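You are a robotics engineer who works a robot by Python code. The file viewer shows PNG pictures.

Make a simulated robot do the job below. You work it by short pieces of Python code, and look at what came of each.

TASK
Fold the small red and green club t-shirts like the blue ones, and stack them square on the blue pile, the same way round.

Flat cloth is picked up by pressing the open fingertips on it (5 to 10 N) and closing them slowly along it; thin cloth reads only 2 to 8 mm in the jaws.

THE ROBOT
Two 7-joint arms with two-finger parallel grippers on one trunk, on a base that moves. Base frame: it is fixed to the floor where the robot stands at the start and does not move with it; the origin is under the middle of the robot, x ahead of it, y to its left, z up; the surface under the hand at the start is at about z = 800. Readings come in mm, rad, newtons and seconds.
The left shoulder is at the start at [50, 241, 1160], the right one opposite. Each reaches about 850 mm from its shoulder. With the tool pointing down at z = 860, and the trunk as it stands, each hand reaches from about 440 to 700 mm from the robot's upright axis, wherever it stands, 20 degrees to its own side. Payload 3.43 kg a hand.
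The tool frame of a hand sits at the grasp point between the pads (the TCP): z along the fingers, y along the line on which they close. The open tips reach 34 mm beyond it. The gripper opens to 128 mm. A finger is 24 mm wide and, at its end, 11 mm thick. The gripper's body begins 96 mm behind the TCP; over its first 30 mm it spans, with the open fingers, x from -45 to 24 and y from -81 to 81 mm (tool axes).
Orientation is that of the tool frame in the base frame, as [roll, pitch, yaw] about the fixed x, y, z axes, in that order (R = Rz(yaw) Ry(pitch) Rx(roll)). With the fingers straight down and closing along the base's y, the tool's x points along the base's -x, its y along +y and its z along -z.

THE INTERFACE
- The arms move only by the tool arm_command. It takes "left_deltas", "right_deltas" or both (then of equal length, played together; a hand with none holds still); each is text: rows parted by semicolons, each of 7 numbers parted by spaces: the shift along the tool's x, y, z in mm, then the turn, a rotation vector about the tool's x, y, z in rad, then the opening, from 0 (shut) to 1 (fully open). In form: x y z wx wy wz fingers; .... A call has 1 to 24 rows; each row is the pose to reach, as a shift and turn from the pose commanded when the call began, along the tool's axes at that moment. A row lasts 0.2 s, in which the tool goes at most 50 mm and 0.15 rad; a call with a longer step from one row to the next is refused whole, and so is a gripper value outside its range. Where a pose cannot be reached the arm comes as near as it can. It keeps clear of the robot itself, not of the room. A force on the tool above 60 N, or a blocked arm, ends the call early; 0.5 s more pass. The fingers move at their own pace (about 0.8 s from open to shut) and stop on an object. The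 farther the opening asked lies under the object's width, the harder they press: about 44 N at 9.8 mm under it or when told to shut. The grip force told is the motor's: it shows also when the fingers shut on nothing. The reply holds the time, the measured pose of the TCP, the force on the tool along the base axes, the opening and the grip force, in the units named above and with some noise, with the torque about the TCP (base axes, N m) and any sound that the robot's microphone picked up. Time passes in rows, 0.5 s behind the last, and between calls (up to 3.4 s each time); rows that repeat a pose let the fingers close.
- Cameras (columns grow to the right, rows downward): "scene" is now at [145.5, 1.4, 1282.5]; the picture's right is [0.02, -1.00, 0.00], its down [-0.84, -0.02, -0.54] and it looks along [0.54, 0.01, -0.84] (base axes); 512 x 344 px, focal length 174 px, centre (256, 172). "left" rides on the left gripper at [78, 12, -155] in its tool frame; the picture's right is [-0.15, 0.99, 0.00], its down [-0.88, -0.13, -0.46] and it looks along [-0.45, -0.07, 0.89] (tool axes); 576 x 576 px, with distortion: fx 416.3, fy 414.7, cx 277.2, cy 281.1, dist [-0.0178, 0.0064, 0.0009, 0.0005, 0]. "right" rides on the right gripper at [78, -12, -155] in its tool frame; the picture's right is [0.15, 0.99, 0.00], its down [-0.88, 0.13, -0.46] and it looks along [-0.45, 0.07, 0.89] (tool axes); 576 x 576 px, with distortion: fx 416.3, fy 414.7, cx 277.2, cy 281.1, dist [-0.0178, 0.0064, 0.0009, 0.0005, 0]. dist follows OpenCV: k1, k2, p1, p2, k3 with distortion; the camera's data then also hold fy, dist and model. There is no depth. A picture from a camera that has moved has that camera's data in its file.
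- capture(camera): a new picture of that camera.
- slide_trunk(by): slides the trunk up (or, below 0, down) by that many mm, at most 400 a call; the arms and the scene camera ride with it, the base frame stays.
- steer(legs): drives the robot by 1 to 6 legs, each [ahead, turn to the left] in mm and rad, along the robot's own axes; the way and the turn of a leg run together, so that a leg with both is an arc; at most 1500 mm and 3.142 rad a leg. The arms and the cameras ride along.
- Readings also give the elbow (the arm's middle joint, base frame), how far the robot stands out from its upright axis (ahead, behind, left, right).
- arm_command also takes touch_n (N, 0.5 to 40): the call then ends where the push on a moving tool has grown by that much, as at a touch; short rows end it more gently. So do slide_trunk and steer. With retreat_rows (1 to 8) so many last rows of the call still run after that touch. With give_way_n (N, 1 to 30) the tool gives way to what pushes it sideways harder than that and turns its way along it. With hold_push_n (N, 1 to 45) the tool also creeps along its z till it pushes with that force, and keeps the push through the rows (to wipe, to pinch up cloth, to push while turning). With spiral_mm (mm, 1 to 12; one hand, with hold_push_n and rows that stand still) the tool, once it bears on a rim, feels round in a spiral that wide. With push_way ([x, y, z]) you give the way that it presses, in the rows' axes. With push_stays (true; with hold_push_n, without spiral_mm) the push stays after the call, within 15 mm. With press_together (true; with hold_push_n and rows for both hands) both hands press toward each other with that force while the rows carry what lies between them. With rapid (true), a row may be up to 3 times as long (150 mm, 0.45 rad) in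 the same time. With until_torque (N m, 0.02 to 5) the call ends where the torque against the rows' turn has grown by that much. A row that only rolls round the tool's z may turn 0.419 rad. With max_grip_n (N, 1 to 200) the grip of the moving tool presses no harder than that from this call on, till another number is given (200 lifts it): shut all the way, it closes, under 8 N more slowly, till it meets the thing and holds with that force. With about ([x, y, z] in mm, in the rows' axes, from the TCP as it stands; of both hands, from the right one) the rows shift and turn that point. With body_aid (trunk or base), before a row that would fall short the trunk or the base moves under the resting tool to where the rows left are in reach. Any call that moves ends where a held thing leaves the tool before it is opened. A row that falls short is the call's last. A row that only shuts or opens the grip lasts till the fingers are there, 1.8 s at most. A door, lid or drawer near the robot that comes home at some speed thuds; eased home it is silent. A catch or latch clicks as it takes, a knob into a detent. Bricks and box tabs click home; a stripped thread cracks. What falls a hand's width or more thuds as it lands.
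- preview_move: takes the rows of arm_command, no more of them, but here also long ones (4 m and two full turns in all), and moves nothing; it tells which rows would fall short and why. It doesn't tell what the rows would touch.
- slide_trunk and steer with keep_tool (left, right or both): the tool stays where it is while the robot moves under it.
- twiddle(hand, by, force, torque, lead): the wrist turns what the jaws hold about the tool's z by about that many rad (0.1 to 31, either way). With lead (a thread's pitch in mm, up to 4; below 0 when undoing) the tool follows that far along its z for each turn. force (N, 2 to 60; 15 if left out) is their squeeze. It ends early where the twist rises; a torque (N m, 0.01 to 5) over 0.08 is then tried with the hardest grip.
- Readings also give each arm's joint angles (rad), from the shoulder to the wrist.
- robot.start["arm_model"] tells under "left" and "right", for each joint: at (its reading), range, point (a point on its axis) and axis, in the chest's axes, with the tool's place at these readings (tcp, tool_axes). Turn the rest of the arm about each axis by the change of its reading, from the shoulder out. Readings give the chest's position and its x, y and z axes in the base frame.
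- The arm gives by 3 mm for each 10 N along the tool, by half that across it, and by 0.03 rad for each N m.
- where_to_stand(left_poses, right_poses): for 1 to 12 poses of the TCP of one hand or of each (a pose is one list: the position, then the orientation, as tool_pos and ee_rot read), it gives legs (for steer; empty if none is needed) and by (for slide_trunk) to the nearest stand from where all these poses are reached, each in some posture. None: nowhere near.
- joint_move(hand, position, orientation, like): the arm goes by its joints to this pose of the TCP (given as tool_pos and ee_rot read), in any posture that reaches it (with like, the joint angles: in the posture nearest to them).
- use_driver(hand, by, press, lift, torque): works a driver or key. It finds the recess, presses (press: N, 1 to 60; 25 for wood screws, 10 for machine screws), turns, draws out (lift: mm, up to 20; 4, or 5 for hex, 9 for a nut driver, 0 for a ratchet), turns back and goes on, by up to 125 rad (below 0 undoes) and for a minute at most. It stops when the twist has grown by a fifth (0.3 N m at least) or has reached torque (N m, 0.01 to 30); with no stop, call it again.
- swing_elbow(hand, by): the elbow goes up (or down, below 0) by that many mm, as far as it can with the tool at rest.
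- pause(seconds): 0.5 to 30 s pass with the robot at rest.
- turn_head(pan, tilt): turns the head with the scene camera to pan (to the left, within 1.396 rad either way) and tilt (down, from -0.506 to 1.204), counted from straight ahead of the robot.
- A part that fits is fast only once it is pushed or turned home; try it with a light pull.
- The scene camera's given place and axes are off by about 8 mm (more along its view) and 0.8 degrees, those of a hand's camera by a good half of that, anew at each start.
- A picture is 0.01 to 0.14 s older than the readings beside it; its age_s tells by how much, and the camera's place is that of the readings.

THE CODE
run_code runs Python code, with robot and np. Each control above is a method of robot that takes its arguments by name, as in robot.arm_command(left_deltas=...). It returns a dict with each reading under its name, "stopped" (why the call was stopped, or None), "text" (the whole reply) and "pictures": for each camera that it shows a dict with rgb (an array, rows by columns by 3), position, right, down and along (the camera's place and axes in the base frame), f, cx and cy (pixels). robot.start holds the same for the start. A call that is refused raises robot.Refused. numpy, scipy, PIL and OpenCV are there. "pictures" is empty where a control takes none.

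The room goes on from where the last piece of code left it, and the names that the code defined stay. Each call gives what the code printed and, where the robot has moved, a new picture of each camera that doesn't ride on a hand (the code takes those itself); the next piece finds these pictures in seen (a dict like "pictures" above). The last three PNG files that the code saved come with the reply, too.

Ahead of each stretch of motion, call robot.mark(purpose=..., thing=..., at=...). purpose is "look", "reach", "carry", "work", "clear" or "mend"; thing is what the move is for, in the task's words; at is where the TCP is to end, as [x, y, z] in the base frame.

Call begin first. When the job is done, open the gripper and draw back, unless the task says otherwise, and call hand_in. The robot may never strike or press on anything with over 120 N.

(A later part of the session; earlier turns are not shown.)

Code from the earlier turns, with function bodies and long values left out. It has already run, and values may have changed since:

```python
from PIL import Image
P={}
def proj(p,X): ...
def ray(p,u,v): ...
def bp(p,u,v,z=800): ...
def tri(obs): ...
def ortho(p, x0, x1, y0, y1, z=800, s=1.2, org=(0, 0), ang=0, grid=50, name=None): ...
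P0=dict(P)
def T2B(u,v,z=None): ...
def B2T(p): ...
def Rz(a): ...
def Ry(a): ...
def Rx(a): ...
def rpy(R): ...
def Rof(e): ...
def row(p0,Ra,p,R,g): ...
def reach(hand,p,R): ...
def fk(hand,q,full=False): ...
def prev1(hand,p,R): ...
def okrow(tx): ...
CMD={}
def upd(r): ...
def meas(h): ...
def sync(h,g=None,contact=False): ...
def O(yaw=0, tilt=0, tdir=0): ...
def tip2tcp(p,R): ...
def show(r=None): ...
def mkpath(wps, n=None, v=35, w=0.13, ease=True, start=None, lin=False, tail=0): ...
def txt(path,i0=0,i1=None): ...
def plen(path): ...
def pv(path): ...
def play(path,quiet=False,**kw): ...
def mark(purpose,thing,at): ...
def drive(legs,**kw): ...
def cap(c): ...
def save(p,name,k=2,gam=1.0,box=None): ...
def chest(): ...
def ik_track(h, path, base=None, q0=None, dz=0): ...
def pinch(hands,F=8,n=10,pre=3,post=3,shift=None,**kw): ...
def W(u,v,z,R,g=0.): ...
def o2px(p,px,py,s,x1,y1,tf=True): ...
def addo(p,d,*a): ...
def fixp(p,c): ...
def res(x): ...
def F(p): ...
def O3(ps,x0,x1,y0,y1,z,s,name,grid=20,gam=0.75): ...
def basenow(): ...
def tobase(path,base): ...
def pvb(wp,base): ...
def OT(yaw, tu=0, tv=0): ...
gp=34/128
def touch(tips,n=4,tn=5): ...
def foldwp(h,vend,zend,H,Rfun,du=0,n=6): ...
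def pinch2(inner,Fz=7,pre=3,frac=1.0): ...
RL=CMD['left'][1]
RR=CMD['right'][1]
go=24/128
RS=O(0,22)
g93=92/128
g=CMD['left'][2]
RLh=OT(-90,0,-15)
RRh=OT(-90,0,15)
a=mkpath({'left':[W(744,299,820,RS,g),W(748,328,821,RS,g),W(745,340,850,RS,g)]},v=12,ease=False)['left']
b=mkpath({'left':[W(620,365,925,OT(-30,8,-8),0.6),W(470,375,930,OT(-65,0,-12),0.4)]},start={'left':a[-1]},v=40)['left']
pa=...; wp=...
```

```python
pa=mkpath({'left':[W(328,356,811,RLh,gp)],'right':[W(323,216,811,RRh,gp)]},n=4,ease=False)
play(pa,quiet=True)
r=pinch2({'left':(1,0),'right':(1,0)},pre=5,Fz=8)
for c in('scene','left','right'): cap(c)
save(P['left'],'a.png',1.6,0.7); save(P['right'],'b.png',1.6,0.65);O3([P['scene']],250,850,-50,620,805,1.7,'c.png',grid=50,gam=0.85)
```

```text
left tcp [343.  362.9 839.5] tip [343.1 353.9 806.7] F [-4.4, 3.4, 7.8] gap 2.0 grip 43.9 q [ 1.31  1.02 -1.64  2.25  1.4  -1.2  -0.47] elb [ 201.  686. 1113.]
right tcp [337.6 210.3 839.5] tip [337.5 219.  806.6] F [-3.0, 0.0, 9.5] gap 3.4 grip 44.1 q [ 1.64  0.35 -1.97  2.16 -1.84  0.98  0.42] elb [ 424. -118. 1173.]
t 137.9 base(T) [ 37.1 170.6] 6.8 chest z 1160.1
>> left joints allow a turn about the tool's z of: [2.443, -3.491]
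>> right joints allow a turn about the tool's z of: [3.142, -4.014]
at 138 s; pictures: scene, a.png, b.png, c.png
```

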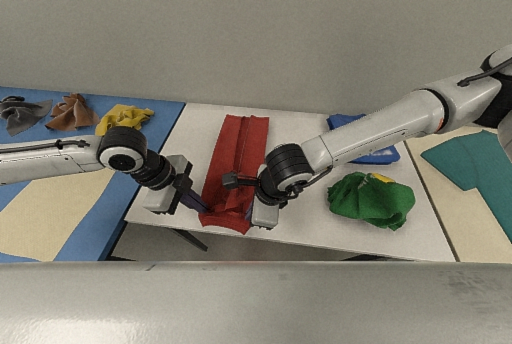

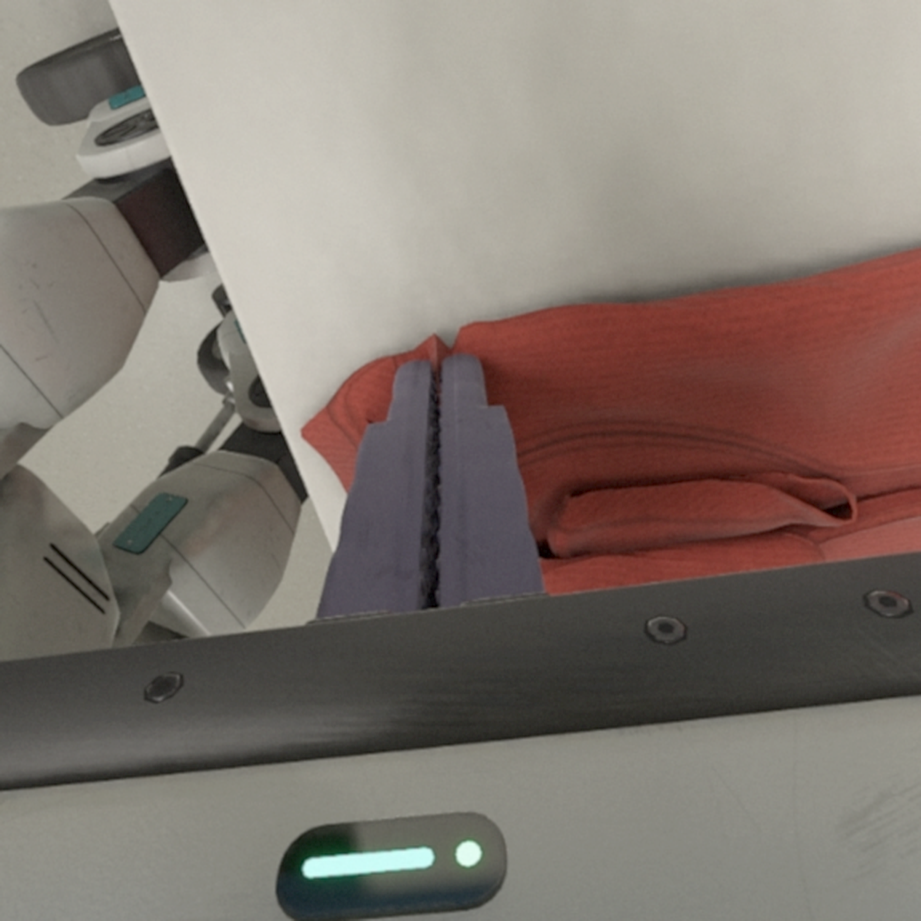

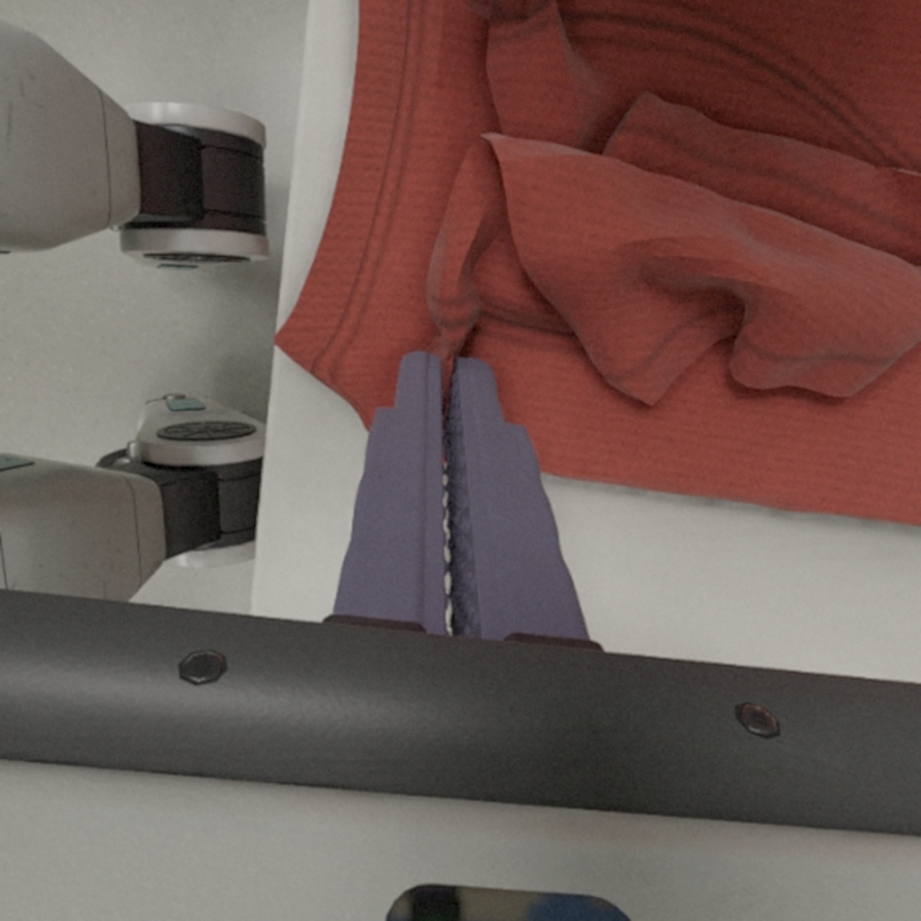

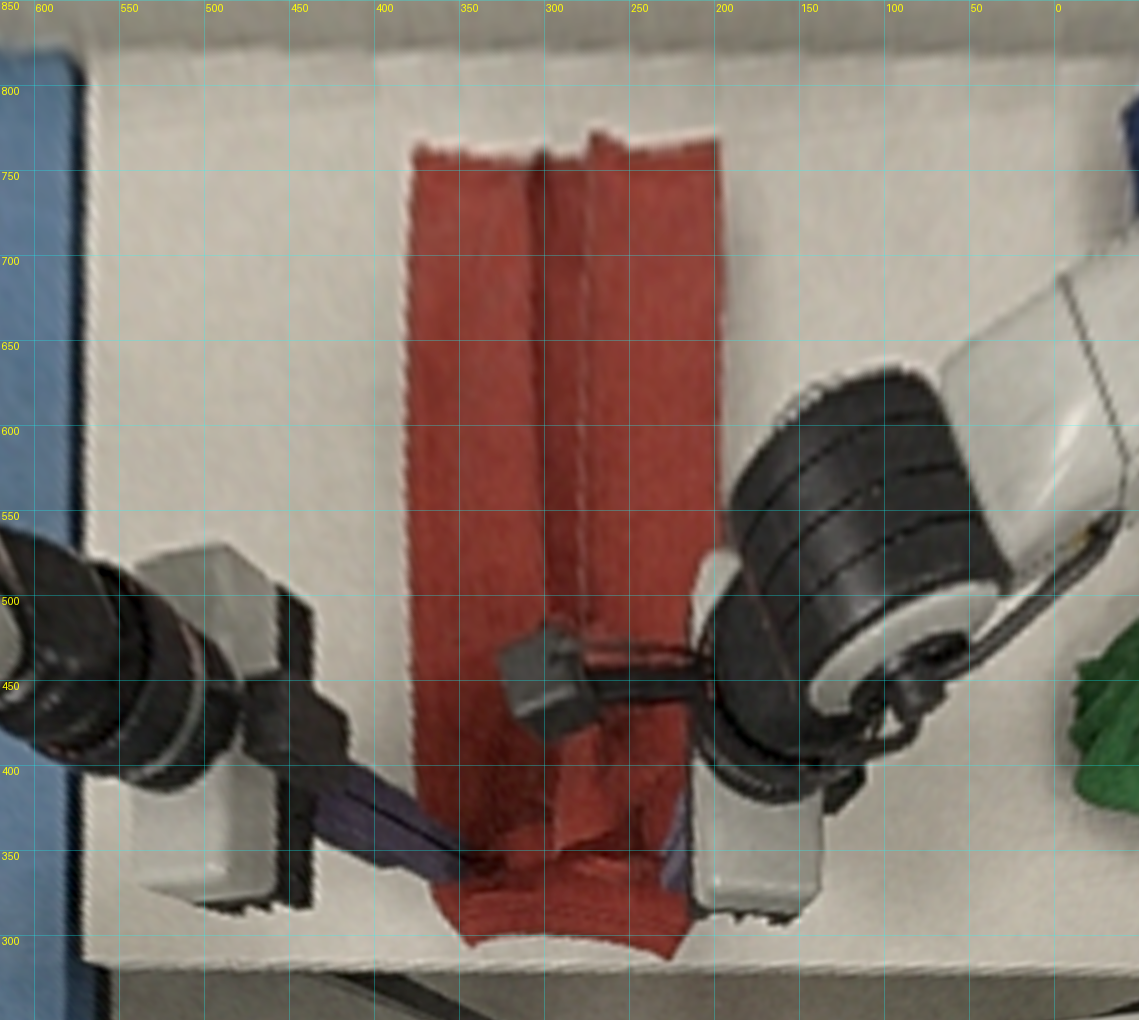

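```python
def foldwpu(h,uend,zend,H,Rfun,dv=0,n=8):
    p,R,g=CMD[h]; t=p+34*R[:,2]; out=[]
    for i in range(1,n+1):
        th=np.pi*i/n; f=(1-np.cos(th))/2
        out.append(W(t[0]+(uend-t[0])*f,t[1]+dv*min(1,2*i/n),t[2]+(zend-t[2])*f+H*np.sin(th),Rfun(f)))
    return out
for tu in(10,15,20,25,30):
    wp={'left':foldwpu('left',712,828,150,lambda f:OT(-90,tu*f,-15),dv=3),'right':foldwpu('right',716,828,150,lambda f:OT(-90,tu*f,15),dv=-3)}
    pa=mkpath(wp,n=17)
    if pv(pa): break
else: pa=None
print(tu)
if pa:
    mark('work','red club t-shirt: fold it in half',wp['left'][-1][0])
    play(pa)
    for c in('scene','left','right'): cap(c)
    save(P['left'],'a.png',1.6,0.7); save(P['right'],'b.png',1.6,0.65); O3([P['scene']],450,850,100,480,815,3,'c.png',grid=50,gam=0.85)
```

```text
17 rows: every row is in reach
10
left tcp [706.2 368.  859.6] tip [711.9 359.6 827.1] F [-1.5, 0.7, 3.0] gap 2.0 grip 43.5 q [ 1.44  0.   -1.52  0.2   1.74 -1.27 -1.51] elb [ 367.  431. 1120.]
right tcp [710.2 205.3 860.3] tip [716.1 214.1 828. ] F [0.8, 1.4, 0.8] gap 3.2 grip 43.7 q [ 1.49  0.06 -1.73  0.61 -1.38  1.11 -0.9 ] elb [ 425.  -26. 1130.]
t 142.0 base(T) [ 37.1 170.6] 6.8 chest z 1157.8
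>> left joints allow a turn about the tool's z of: [1.396, -4.538]
>> right joints allow a turn about the tool's z of: [3.84, -2.094]
at 142 s; pictures: scene, a.png, b.png, c.png
```

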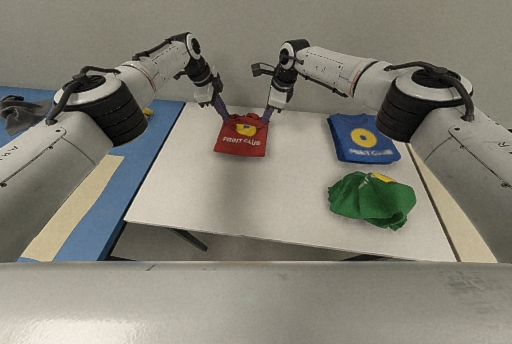

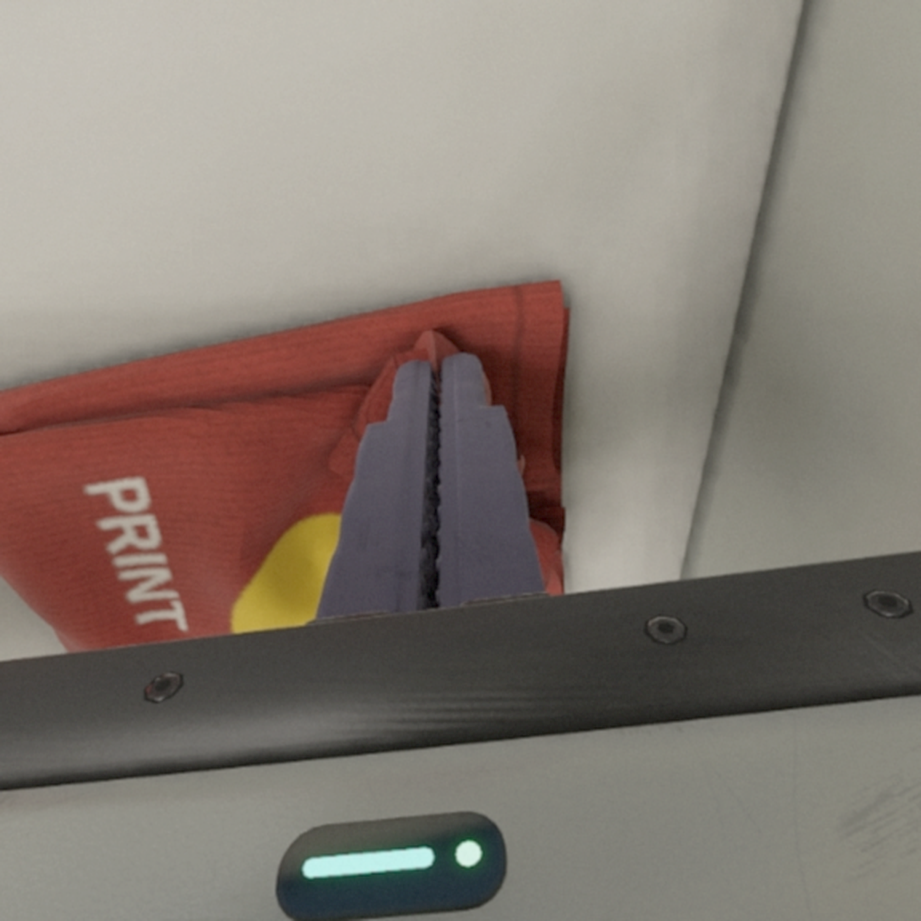

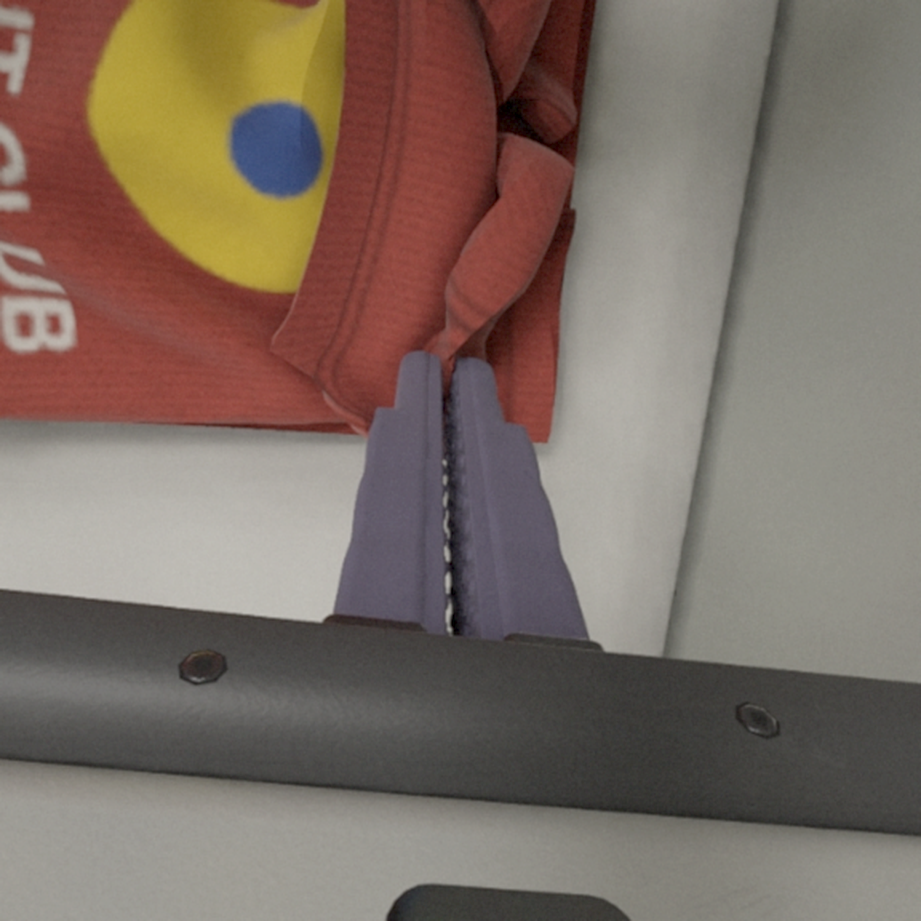

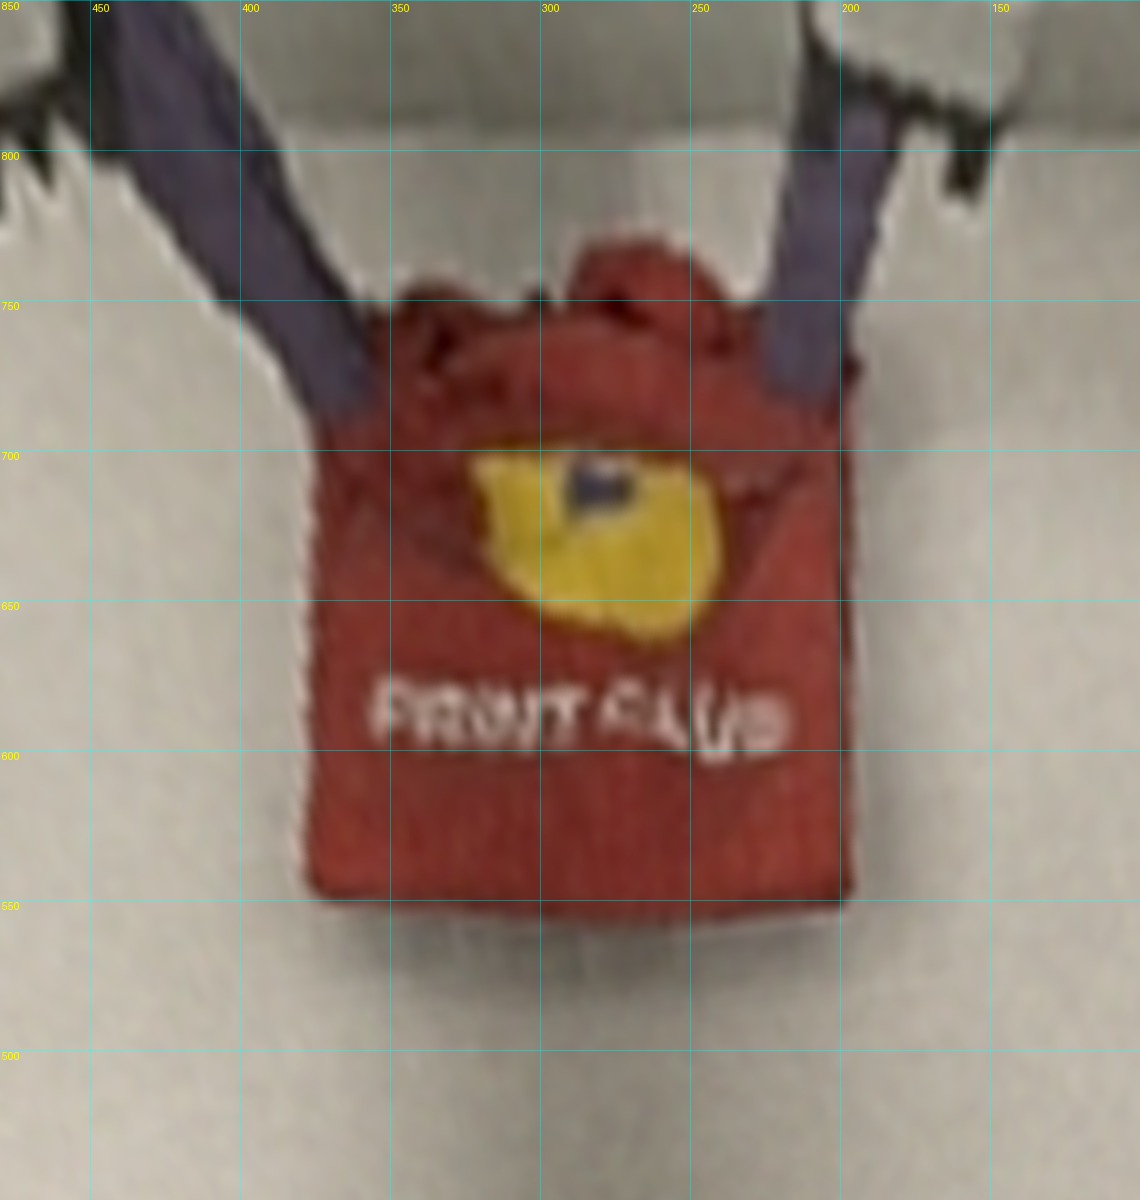

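```python
RL=CMD['left'][1]; RR=CMD['right'][1]
wp={'left':[W(690,359,870,RL),W(665,359,880,RL),W(674,360,850,RL),W(688,361,827,RL)],'right':[W(694,214,870,RR),W(669,214,880,RR),W(678,213,850,RR),W(692,212,827,RR)]}
pa=mkpath(wp,v=18)
if pv(pa):
    mark('mend','red club t-shirt: even the halves',wp['left'][-1][0])
    play(pa)
    for c in('scene','left','right'): cap(c)
    save(P['left'],'a.png',1.6,0.7); save(P['right'],'b.png',1.6,0.65); O3([P['scene']],450,850,100,480,815,3,'c.png',grid=50,gam=0.85)
```

```text
10 rows: every row is in reach
left tcp [682.1 372.4 857.9] tip [687.9 363.9 825.5] F [-0.5, 1.6, 3.6] gap 2.0 grip 44.4 q [ 1.4   0.25 -1.47  0.69  1.62 -1.24 -1.26] elb [ 352.  506. 1111.]
right tcp [686.  201.4 859.4] tip [691.9 210.2 827.1] F [0.0, 2.1, 0.8] gap 3.2 grip 43.7 q [ 1.52  0.17 -1.78  0.87 -1.41  1.06 -0.75] elb [ 428.  -60. 1140.]
t 144.8 base(T) [ 37.1 170.6] 6.8 chest z 1160.1
>> left joints allow a turn about the tool's z of: [1.745, -4.189]
>> right joints allow a turn about the tool's z of: [3.84, -2.269]
at 147 s; pictures: scene, a.png, b.png, c.png
```

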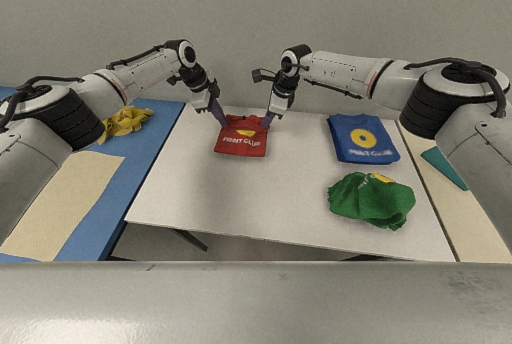

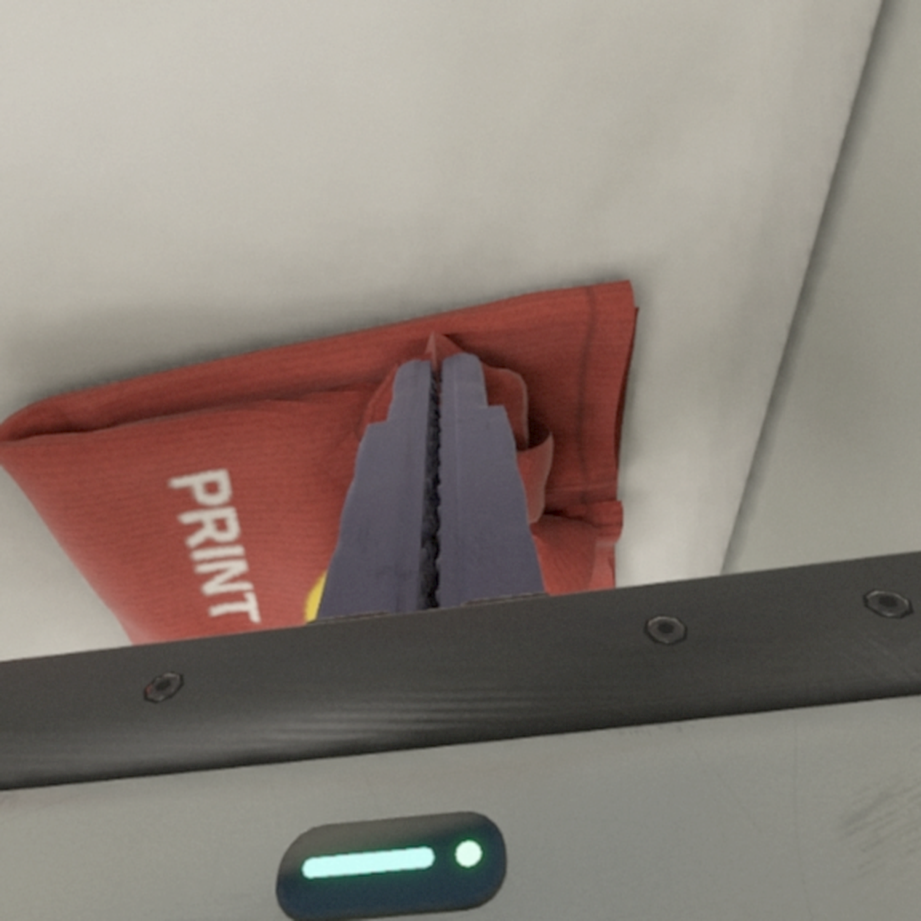

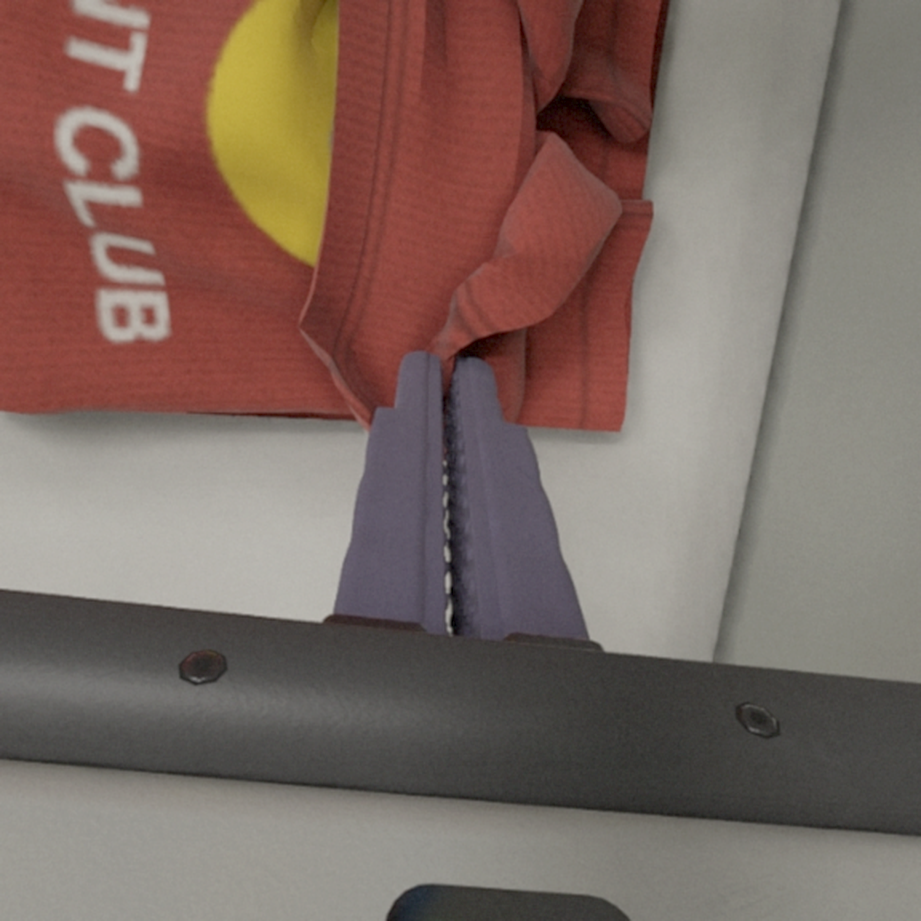

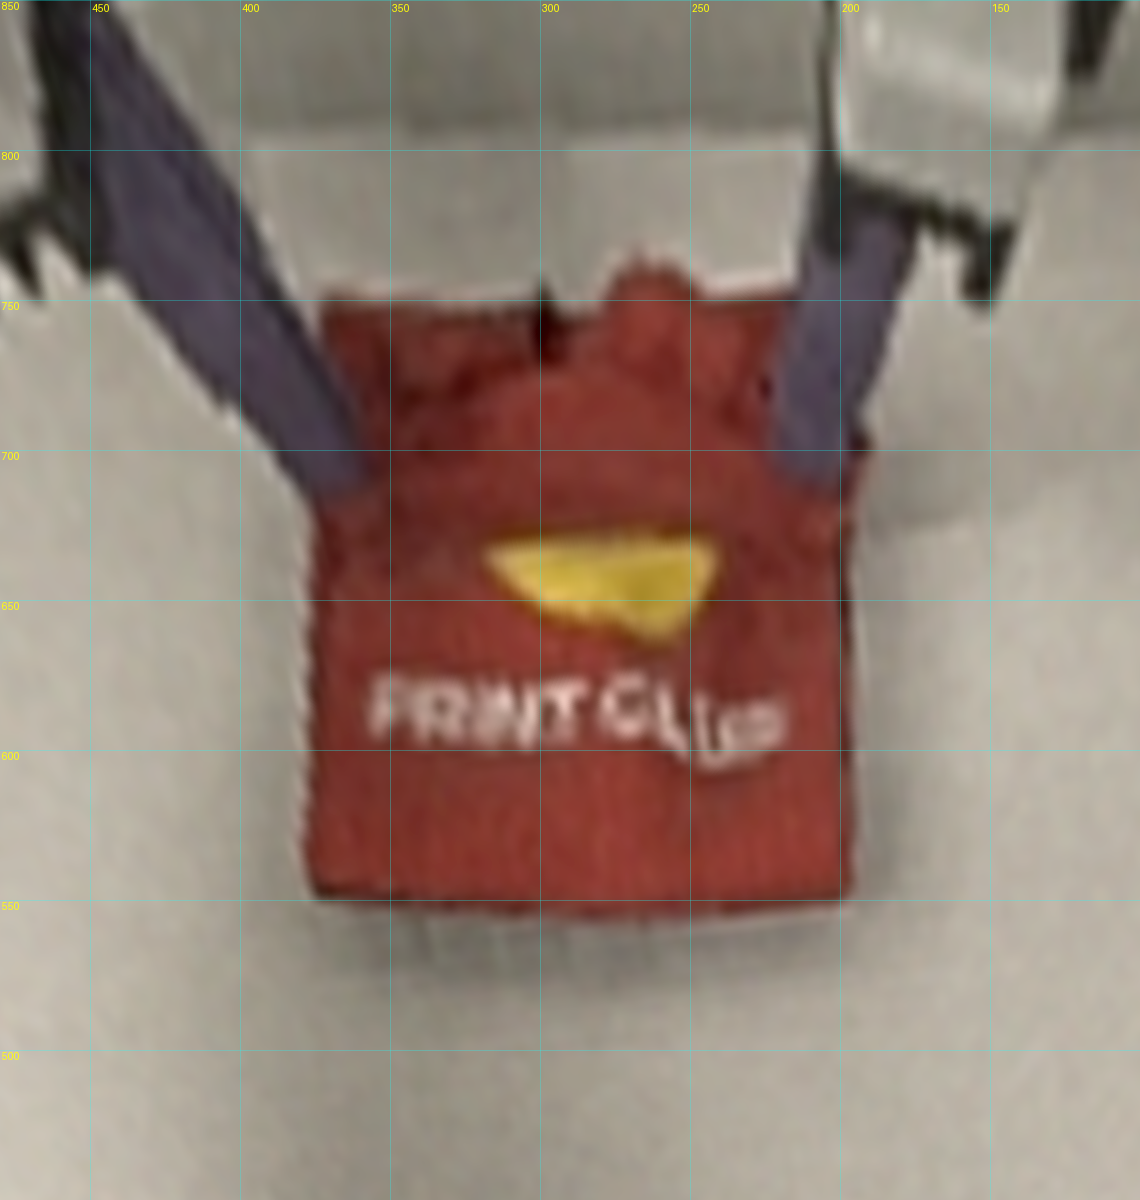

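```python
RL=OT(-90,22,-15); RR=OT(-90,22,15); go=30/128
wp={'left':[W(715,360,838,OT(-90,15,-15)),W(746,360,830,RL)],'right':[W(719,213,838,OT(-90,15,15)),W(750,213,830,RR)]}
pa=mkpath(wp,v=14)
if pv(pa):
    play(pa)
    for c in('scene','left','right'): cap(c)
    save(P['left'],'a.png',1.6,0.7); save(P['right'],'b.png',1.6,0.65); O3([P['scene']],450,850,100,480,815,3,'c.png',grid=50,gam=0.85)
```

```text
6 rows: every row is in reach
left tcp [733.5 370.8 859.3] tip [746.1 362.8 828.7] F [-3.2, 0.7, 3.0] gap 2.0 grip 43.7 q [ 1.38  0.21 -1.44  0.62  1.53 -1.03 -1.27] elb [ 355.  494. 1105.]
right tcp [737.1 202.6 860.7] tip [750.  210.9 830.4] F [-0.4, 2.0, 0.8] gap 3.2 grip 43.6 q [ 1.51  0.13 -1.83  0.8  -1.55  0.89 -0.67] elb [ 427.  -48. 1137.]
t 152.6 base(T) [ 37.1 170.6] 6.8 chest z 1160.1
>> left joints allow a turn about the tool's z of: [1.745, -4.189]
>> right joints allow a turn about the tool's z of: [3.665, -2.269]
at 155 s; pictures: scene, a.png, b.png, c.png
```

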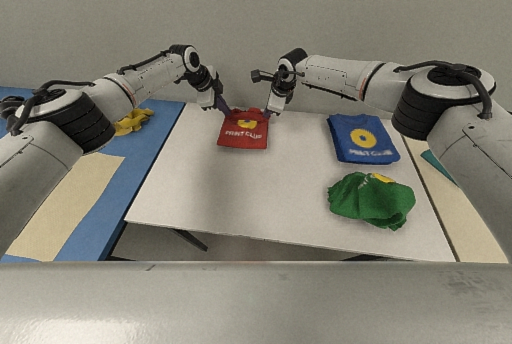

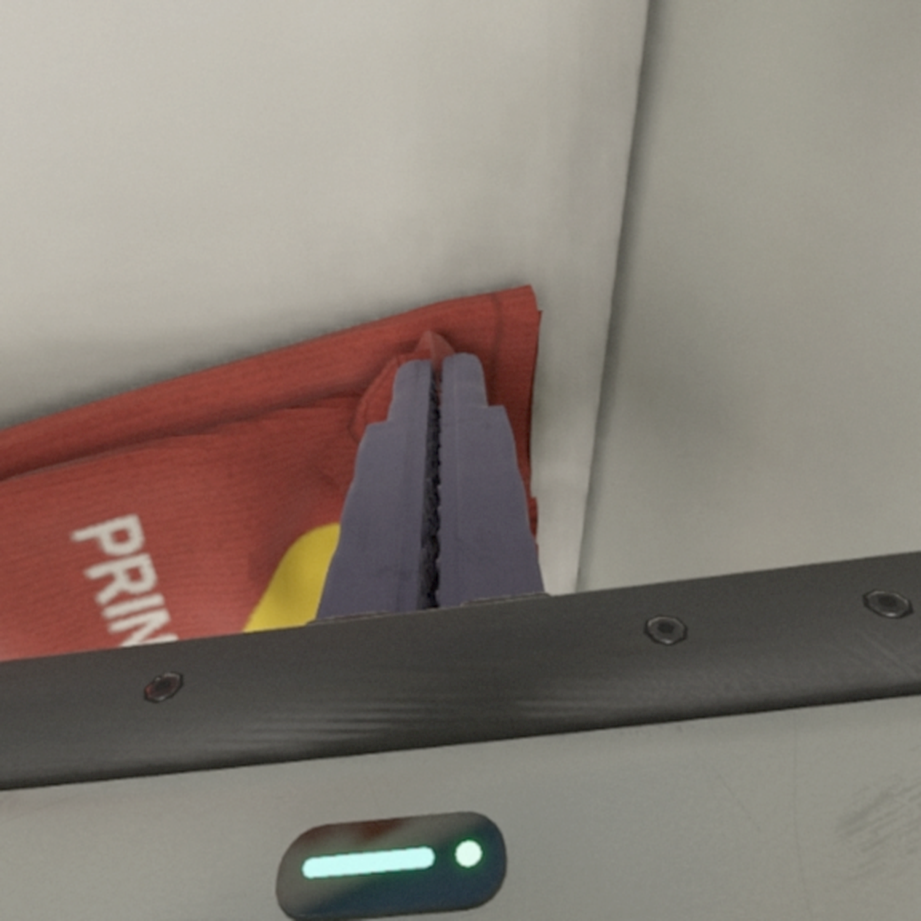

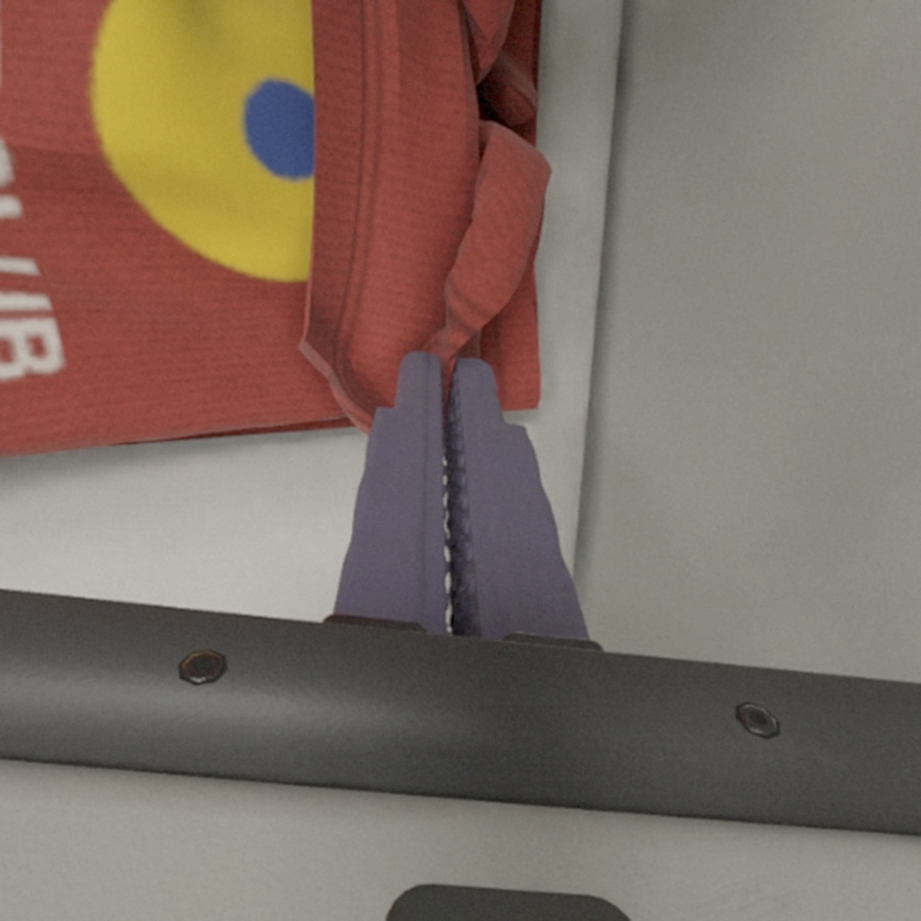

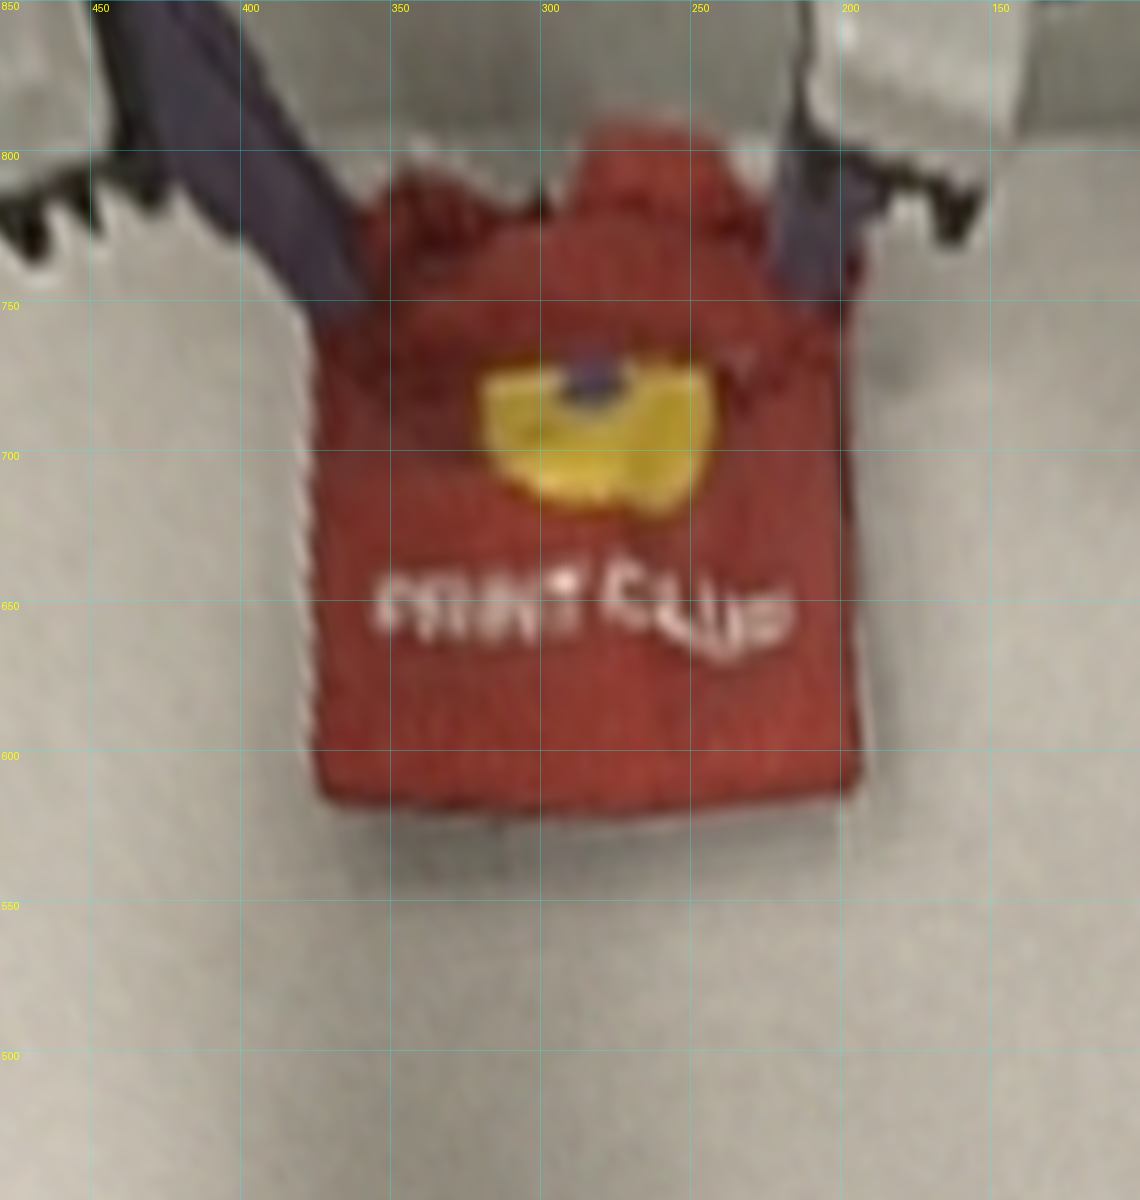

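```python
go=28/128; g40=42/128
a={'left':[W(747,360,831,RL,go),W(748,360,833,RL,go),W(749,360,835,RL,go)],'right':[W(751,213,831,RR,go),W(752,213,833,RR,go),W(753,213,835,RR,go)]}
b=mkpath({'left':[W(752,366,875,RL,go),W(680,370,915,OT(-90,10,-15),g40),W(600,362,890,RLh,g40)],
          'right':[W(756,207,875,RR,go),W(680,200,915,OT(-90,10,15),g40),W(603,208,890,RRh,g40)]},start={h:a[h][-1] for h in a},v=30)
pa={h:a[h]+b[h] for h in a}
if pv(pa):
    mark('reach','red club t-shirt, crease',tip2tcp([598,355,812],RLh))
    play(pa)
    for c in('scene','left','right'): cap(c)
    save(P['left'],'a.png',1.6,0.7); save(P['right'],'b.png',1.6,0.65); O3([P['scene'],P['right']],540,840,150,420,820,3,'c.png',grid=20,gam=0.8)
X,e=tri([(F(P0['right']),320/2,300/2),(F(P0['scene']),280+490/10,100+650/10)]); print('green C',B2T(X).round(1),e)
X,e=tri([(F(P0['right']),20+600/5,500/5),(F(P0['scene']),280+560/10,100+760/10)]); print('green',B2T(X).round(1),e)
```

```text
12 rows: every row is in reach
left tcp [600.2 372.9 922. ] tip [600.1 364.3 889.1] F [-0.7, 1.9, 3.0] gap 41.2 grip 0.2 q [ 1.51  0.45 -1.48  1.1   1.72 -1.48 -1.05] elb [ 331.  565. 1143.]
right tcp [602.2 196.5 922.6] tip [602.4 205.3 889.7] F [0.0, -0.2, -0.1] gap 40.2 grip 0.1 q [ 1.66  0.31 -1.75  1.22 -1.3   1.23 -0.59] elb [ 426. -105. 1183.]
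t 161.8 base(T) [ 37.1 170.6] 6.8 chest z 1160.2
>> left joints allow a turn about the tool's z of: [1.92, -4.014]
>> right joints allow a turn about the tool's z of: [3.84, -2.443]
green C [453.4 -98.3 898.9] [array([1.3, 0.9]), array([0.4, 0.2])]
green [ 425.7 -121.1  893.1] [array([3.4, 2.2]), array([1. , 0.3])]
at 162 s; pictures: scene, a.png, b.png, c.png
```

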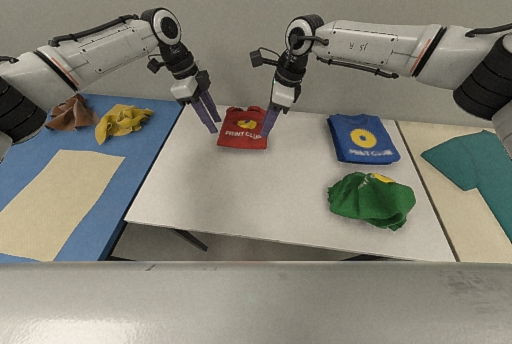

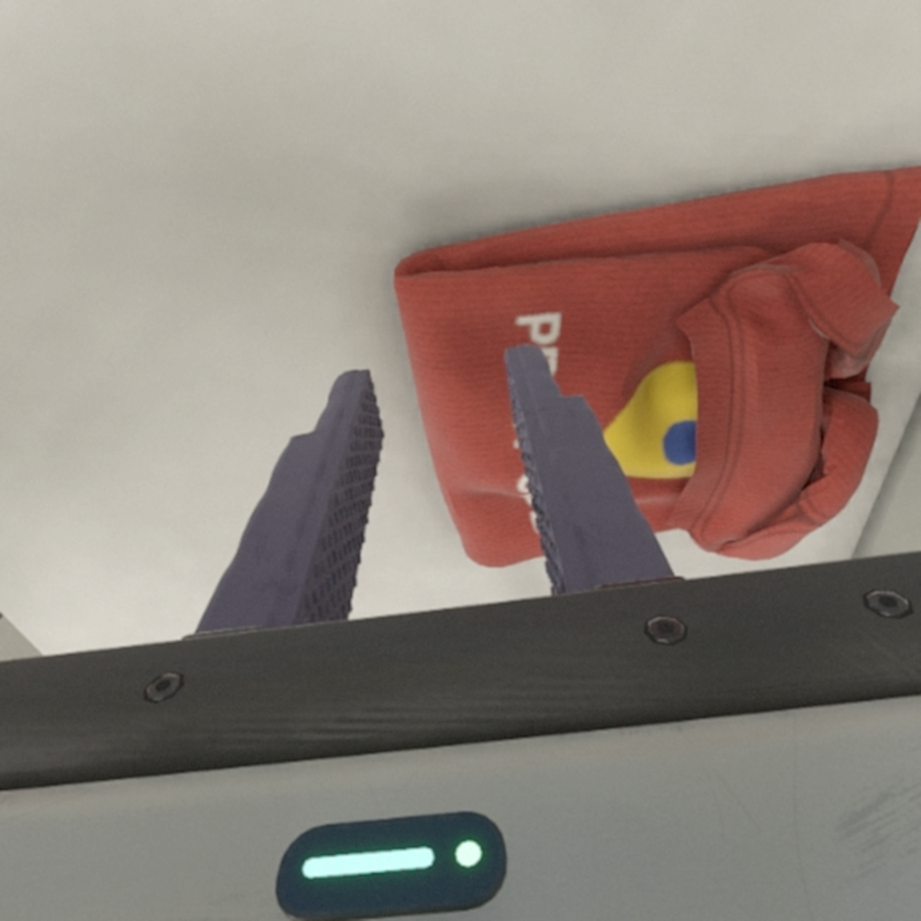

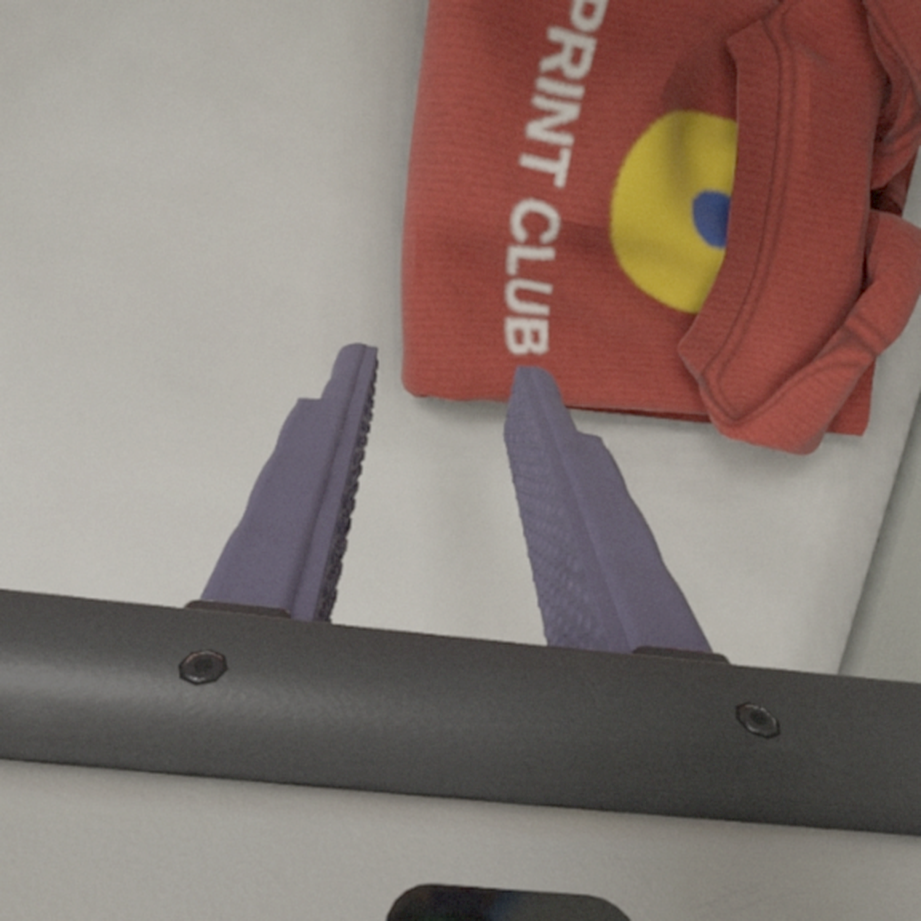

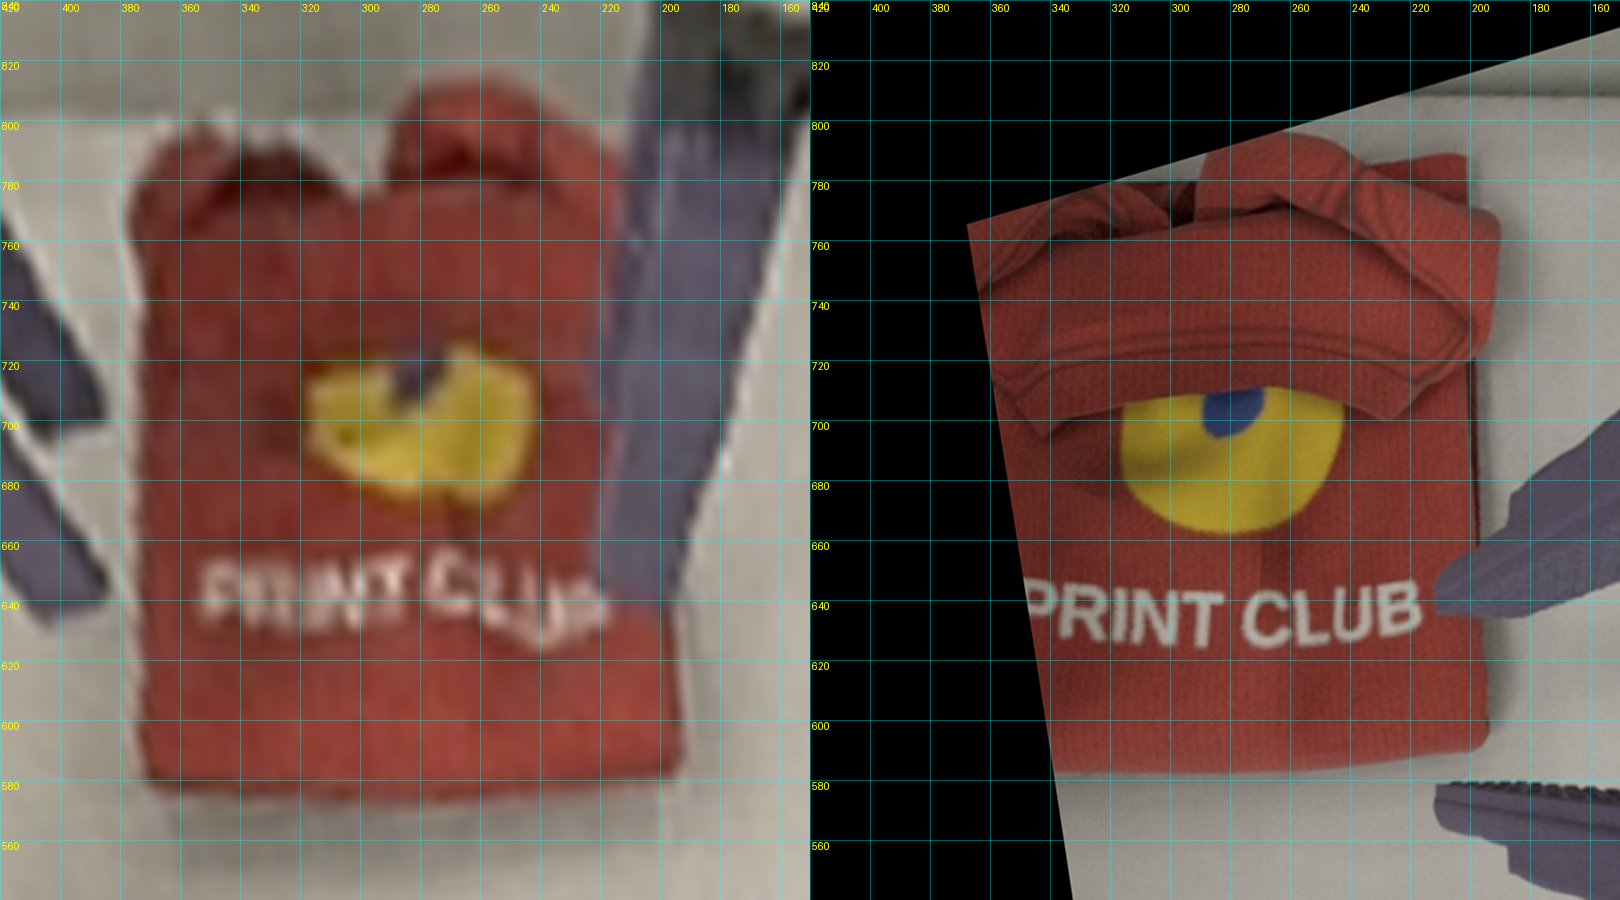

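```python
pa=mkpath({'left':[W(607,351,835,RLh,g40),W(607,350,816,RLh,g40)],'right':[W(610,216,835,RRh,g40),W(610,217,816,RRh,g40)]},v=18)
if pv(pa):
    play(pa)
    for c in('left','right'): cap(c)
    A=Image.fromarray(P['left']['rgb']);B=Image.fromarray(P['right']['rgb']);I=Image.new('RGB',(1152,576));I.paste(A,(0,0));I.paste(B,(576,0));I.point(lambda v:min(255,int(255*(v/255)**0.7))).save('c.png')
    r=pinch2({'left':None,'right':None},pre=6,Fz=9)
    for c in('scene','left','right'): cap(c)
    save(P['left'],'a.png',1.6,0.7); save(P['right'],'b.png',1.6,0.65)
```

```text
7 rows: every row is in reach
left tcp [607.1 361.8 847.8] tip [607.  353.2 814.9] F [-1.4, 1.7, 2.0] gap 41.2 grip 0.0 q [ 1.38  0.39 -1.49  1.    1.65 -1.37 -1.11] elb [ 336.  546. 1106.]
right tcp [609.6 206.1 848.4] tip [609.8 214.8 815.5] F [0.3, 0.3, 0.7] gap 40.2 grip 0.1 q [ 1.52  0.25 -1.79  1.1  -1.35  1.13 -0.65] elb [ 428.  -85. 1142.]
t 163.7 base(T) [ 37.1 170.6] 6.8 chest z 1160.2
>> left joints allow a turn about the tool's z of: [1.745, -4.189]
>> right joints allow a turn about the tool's z of: [4.014, -2.269]
left tcp [607.3 358.4 842.3] tip [607.6 349.6 809.4] F [-1.4, -0.4, 9.6] gap 7.6 grip 16.1 q [ 1.36  0.38 -1.49  1.    1.64 -1.35 -1.1 ] elb [ 335.  545. 1102.]
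right tcp [610.1 210.4 841.6] tip [610.3 219.5 808.8] F [-0.9, 0.3, 9.4] gap 6.8 grip 37.7 q [ 1.51  0.23 -1.78  1.08 -1.35  1.12 -0.66] elb [ 428.  -81. 1136.]
t 172.0 base(T) [ 37.1 170.6] 6.8 chest z 1160.2
>> left joints allow a turn about the tool's z of: [1.745, -4.014]
>> right joints allow a turn about the tool's z of: [4.014, -2.269]
at 172 s; pictures: scene, c.png, a.png, b.png
```

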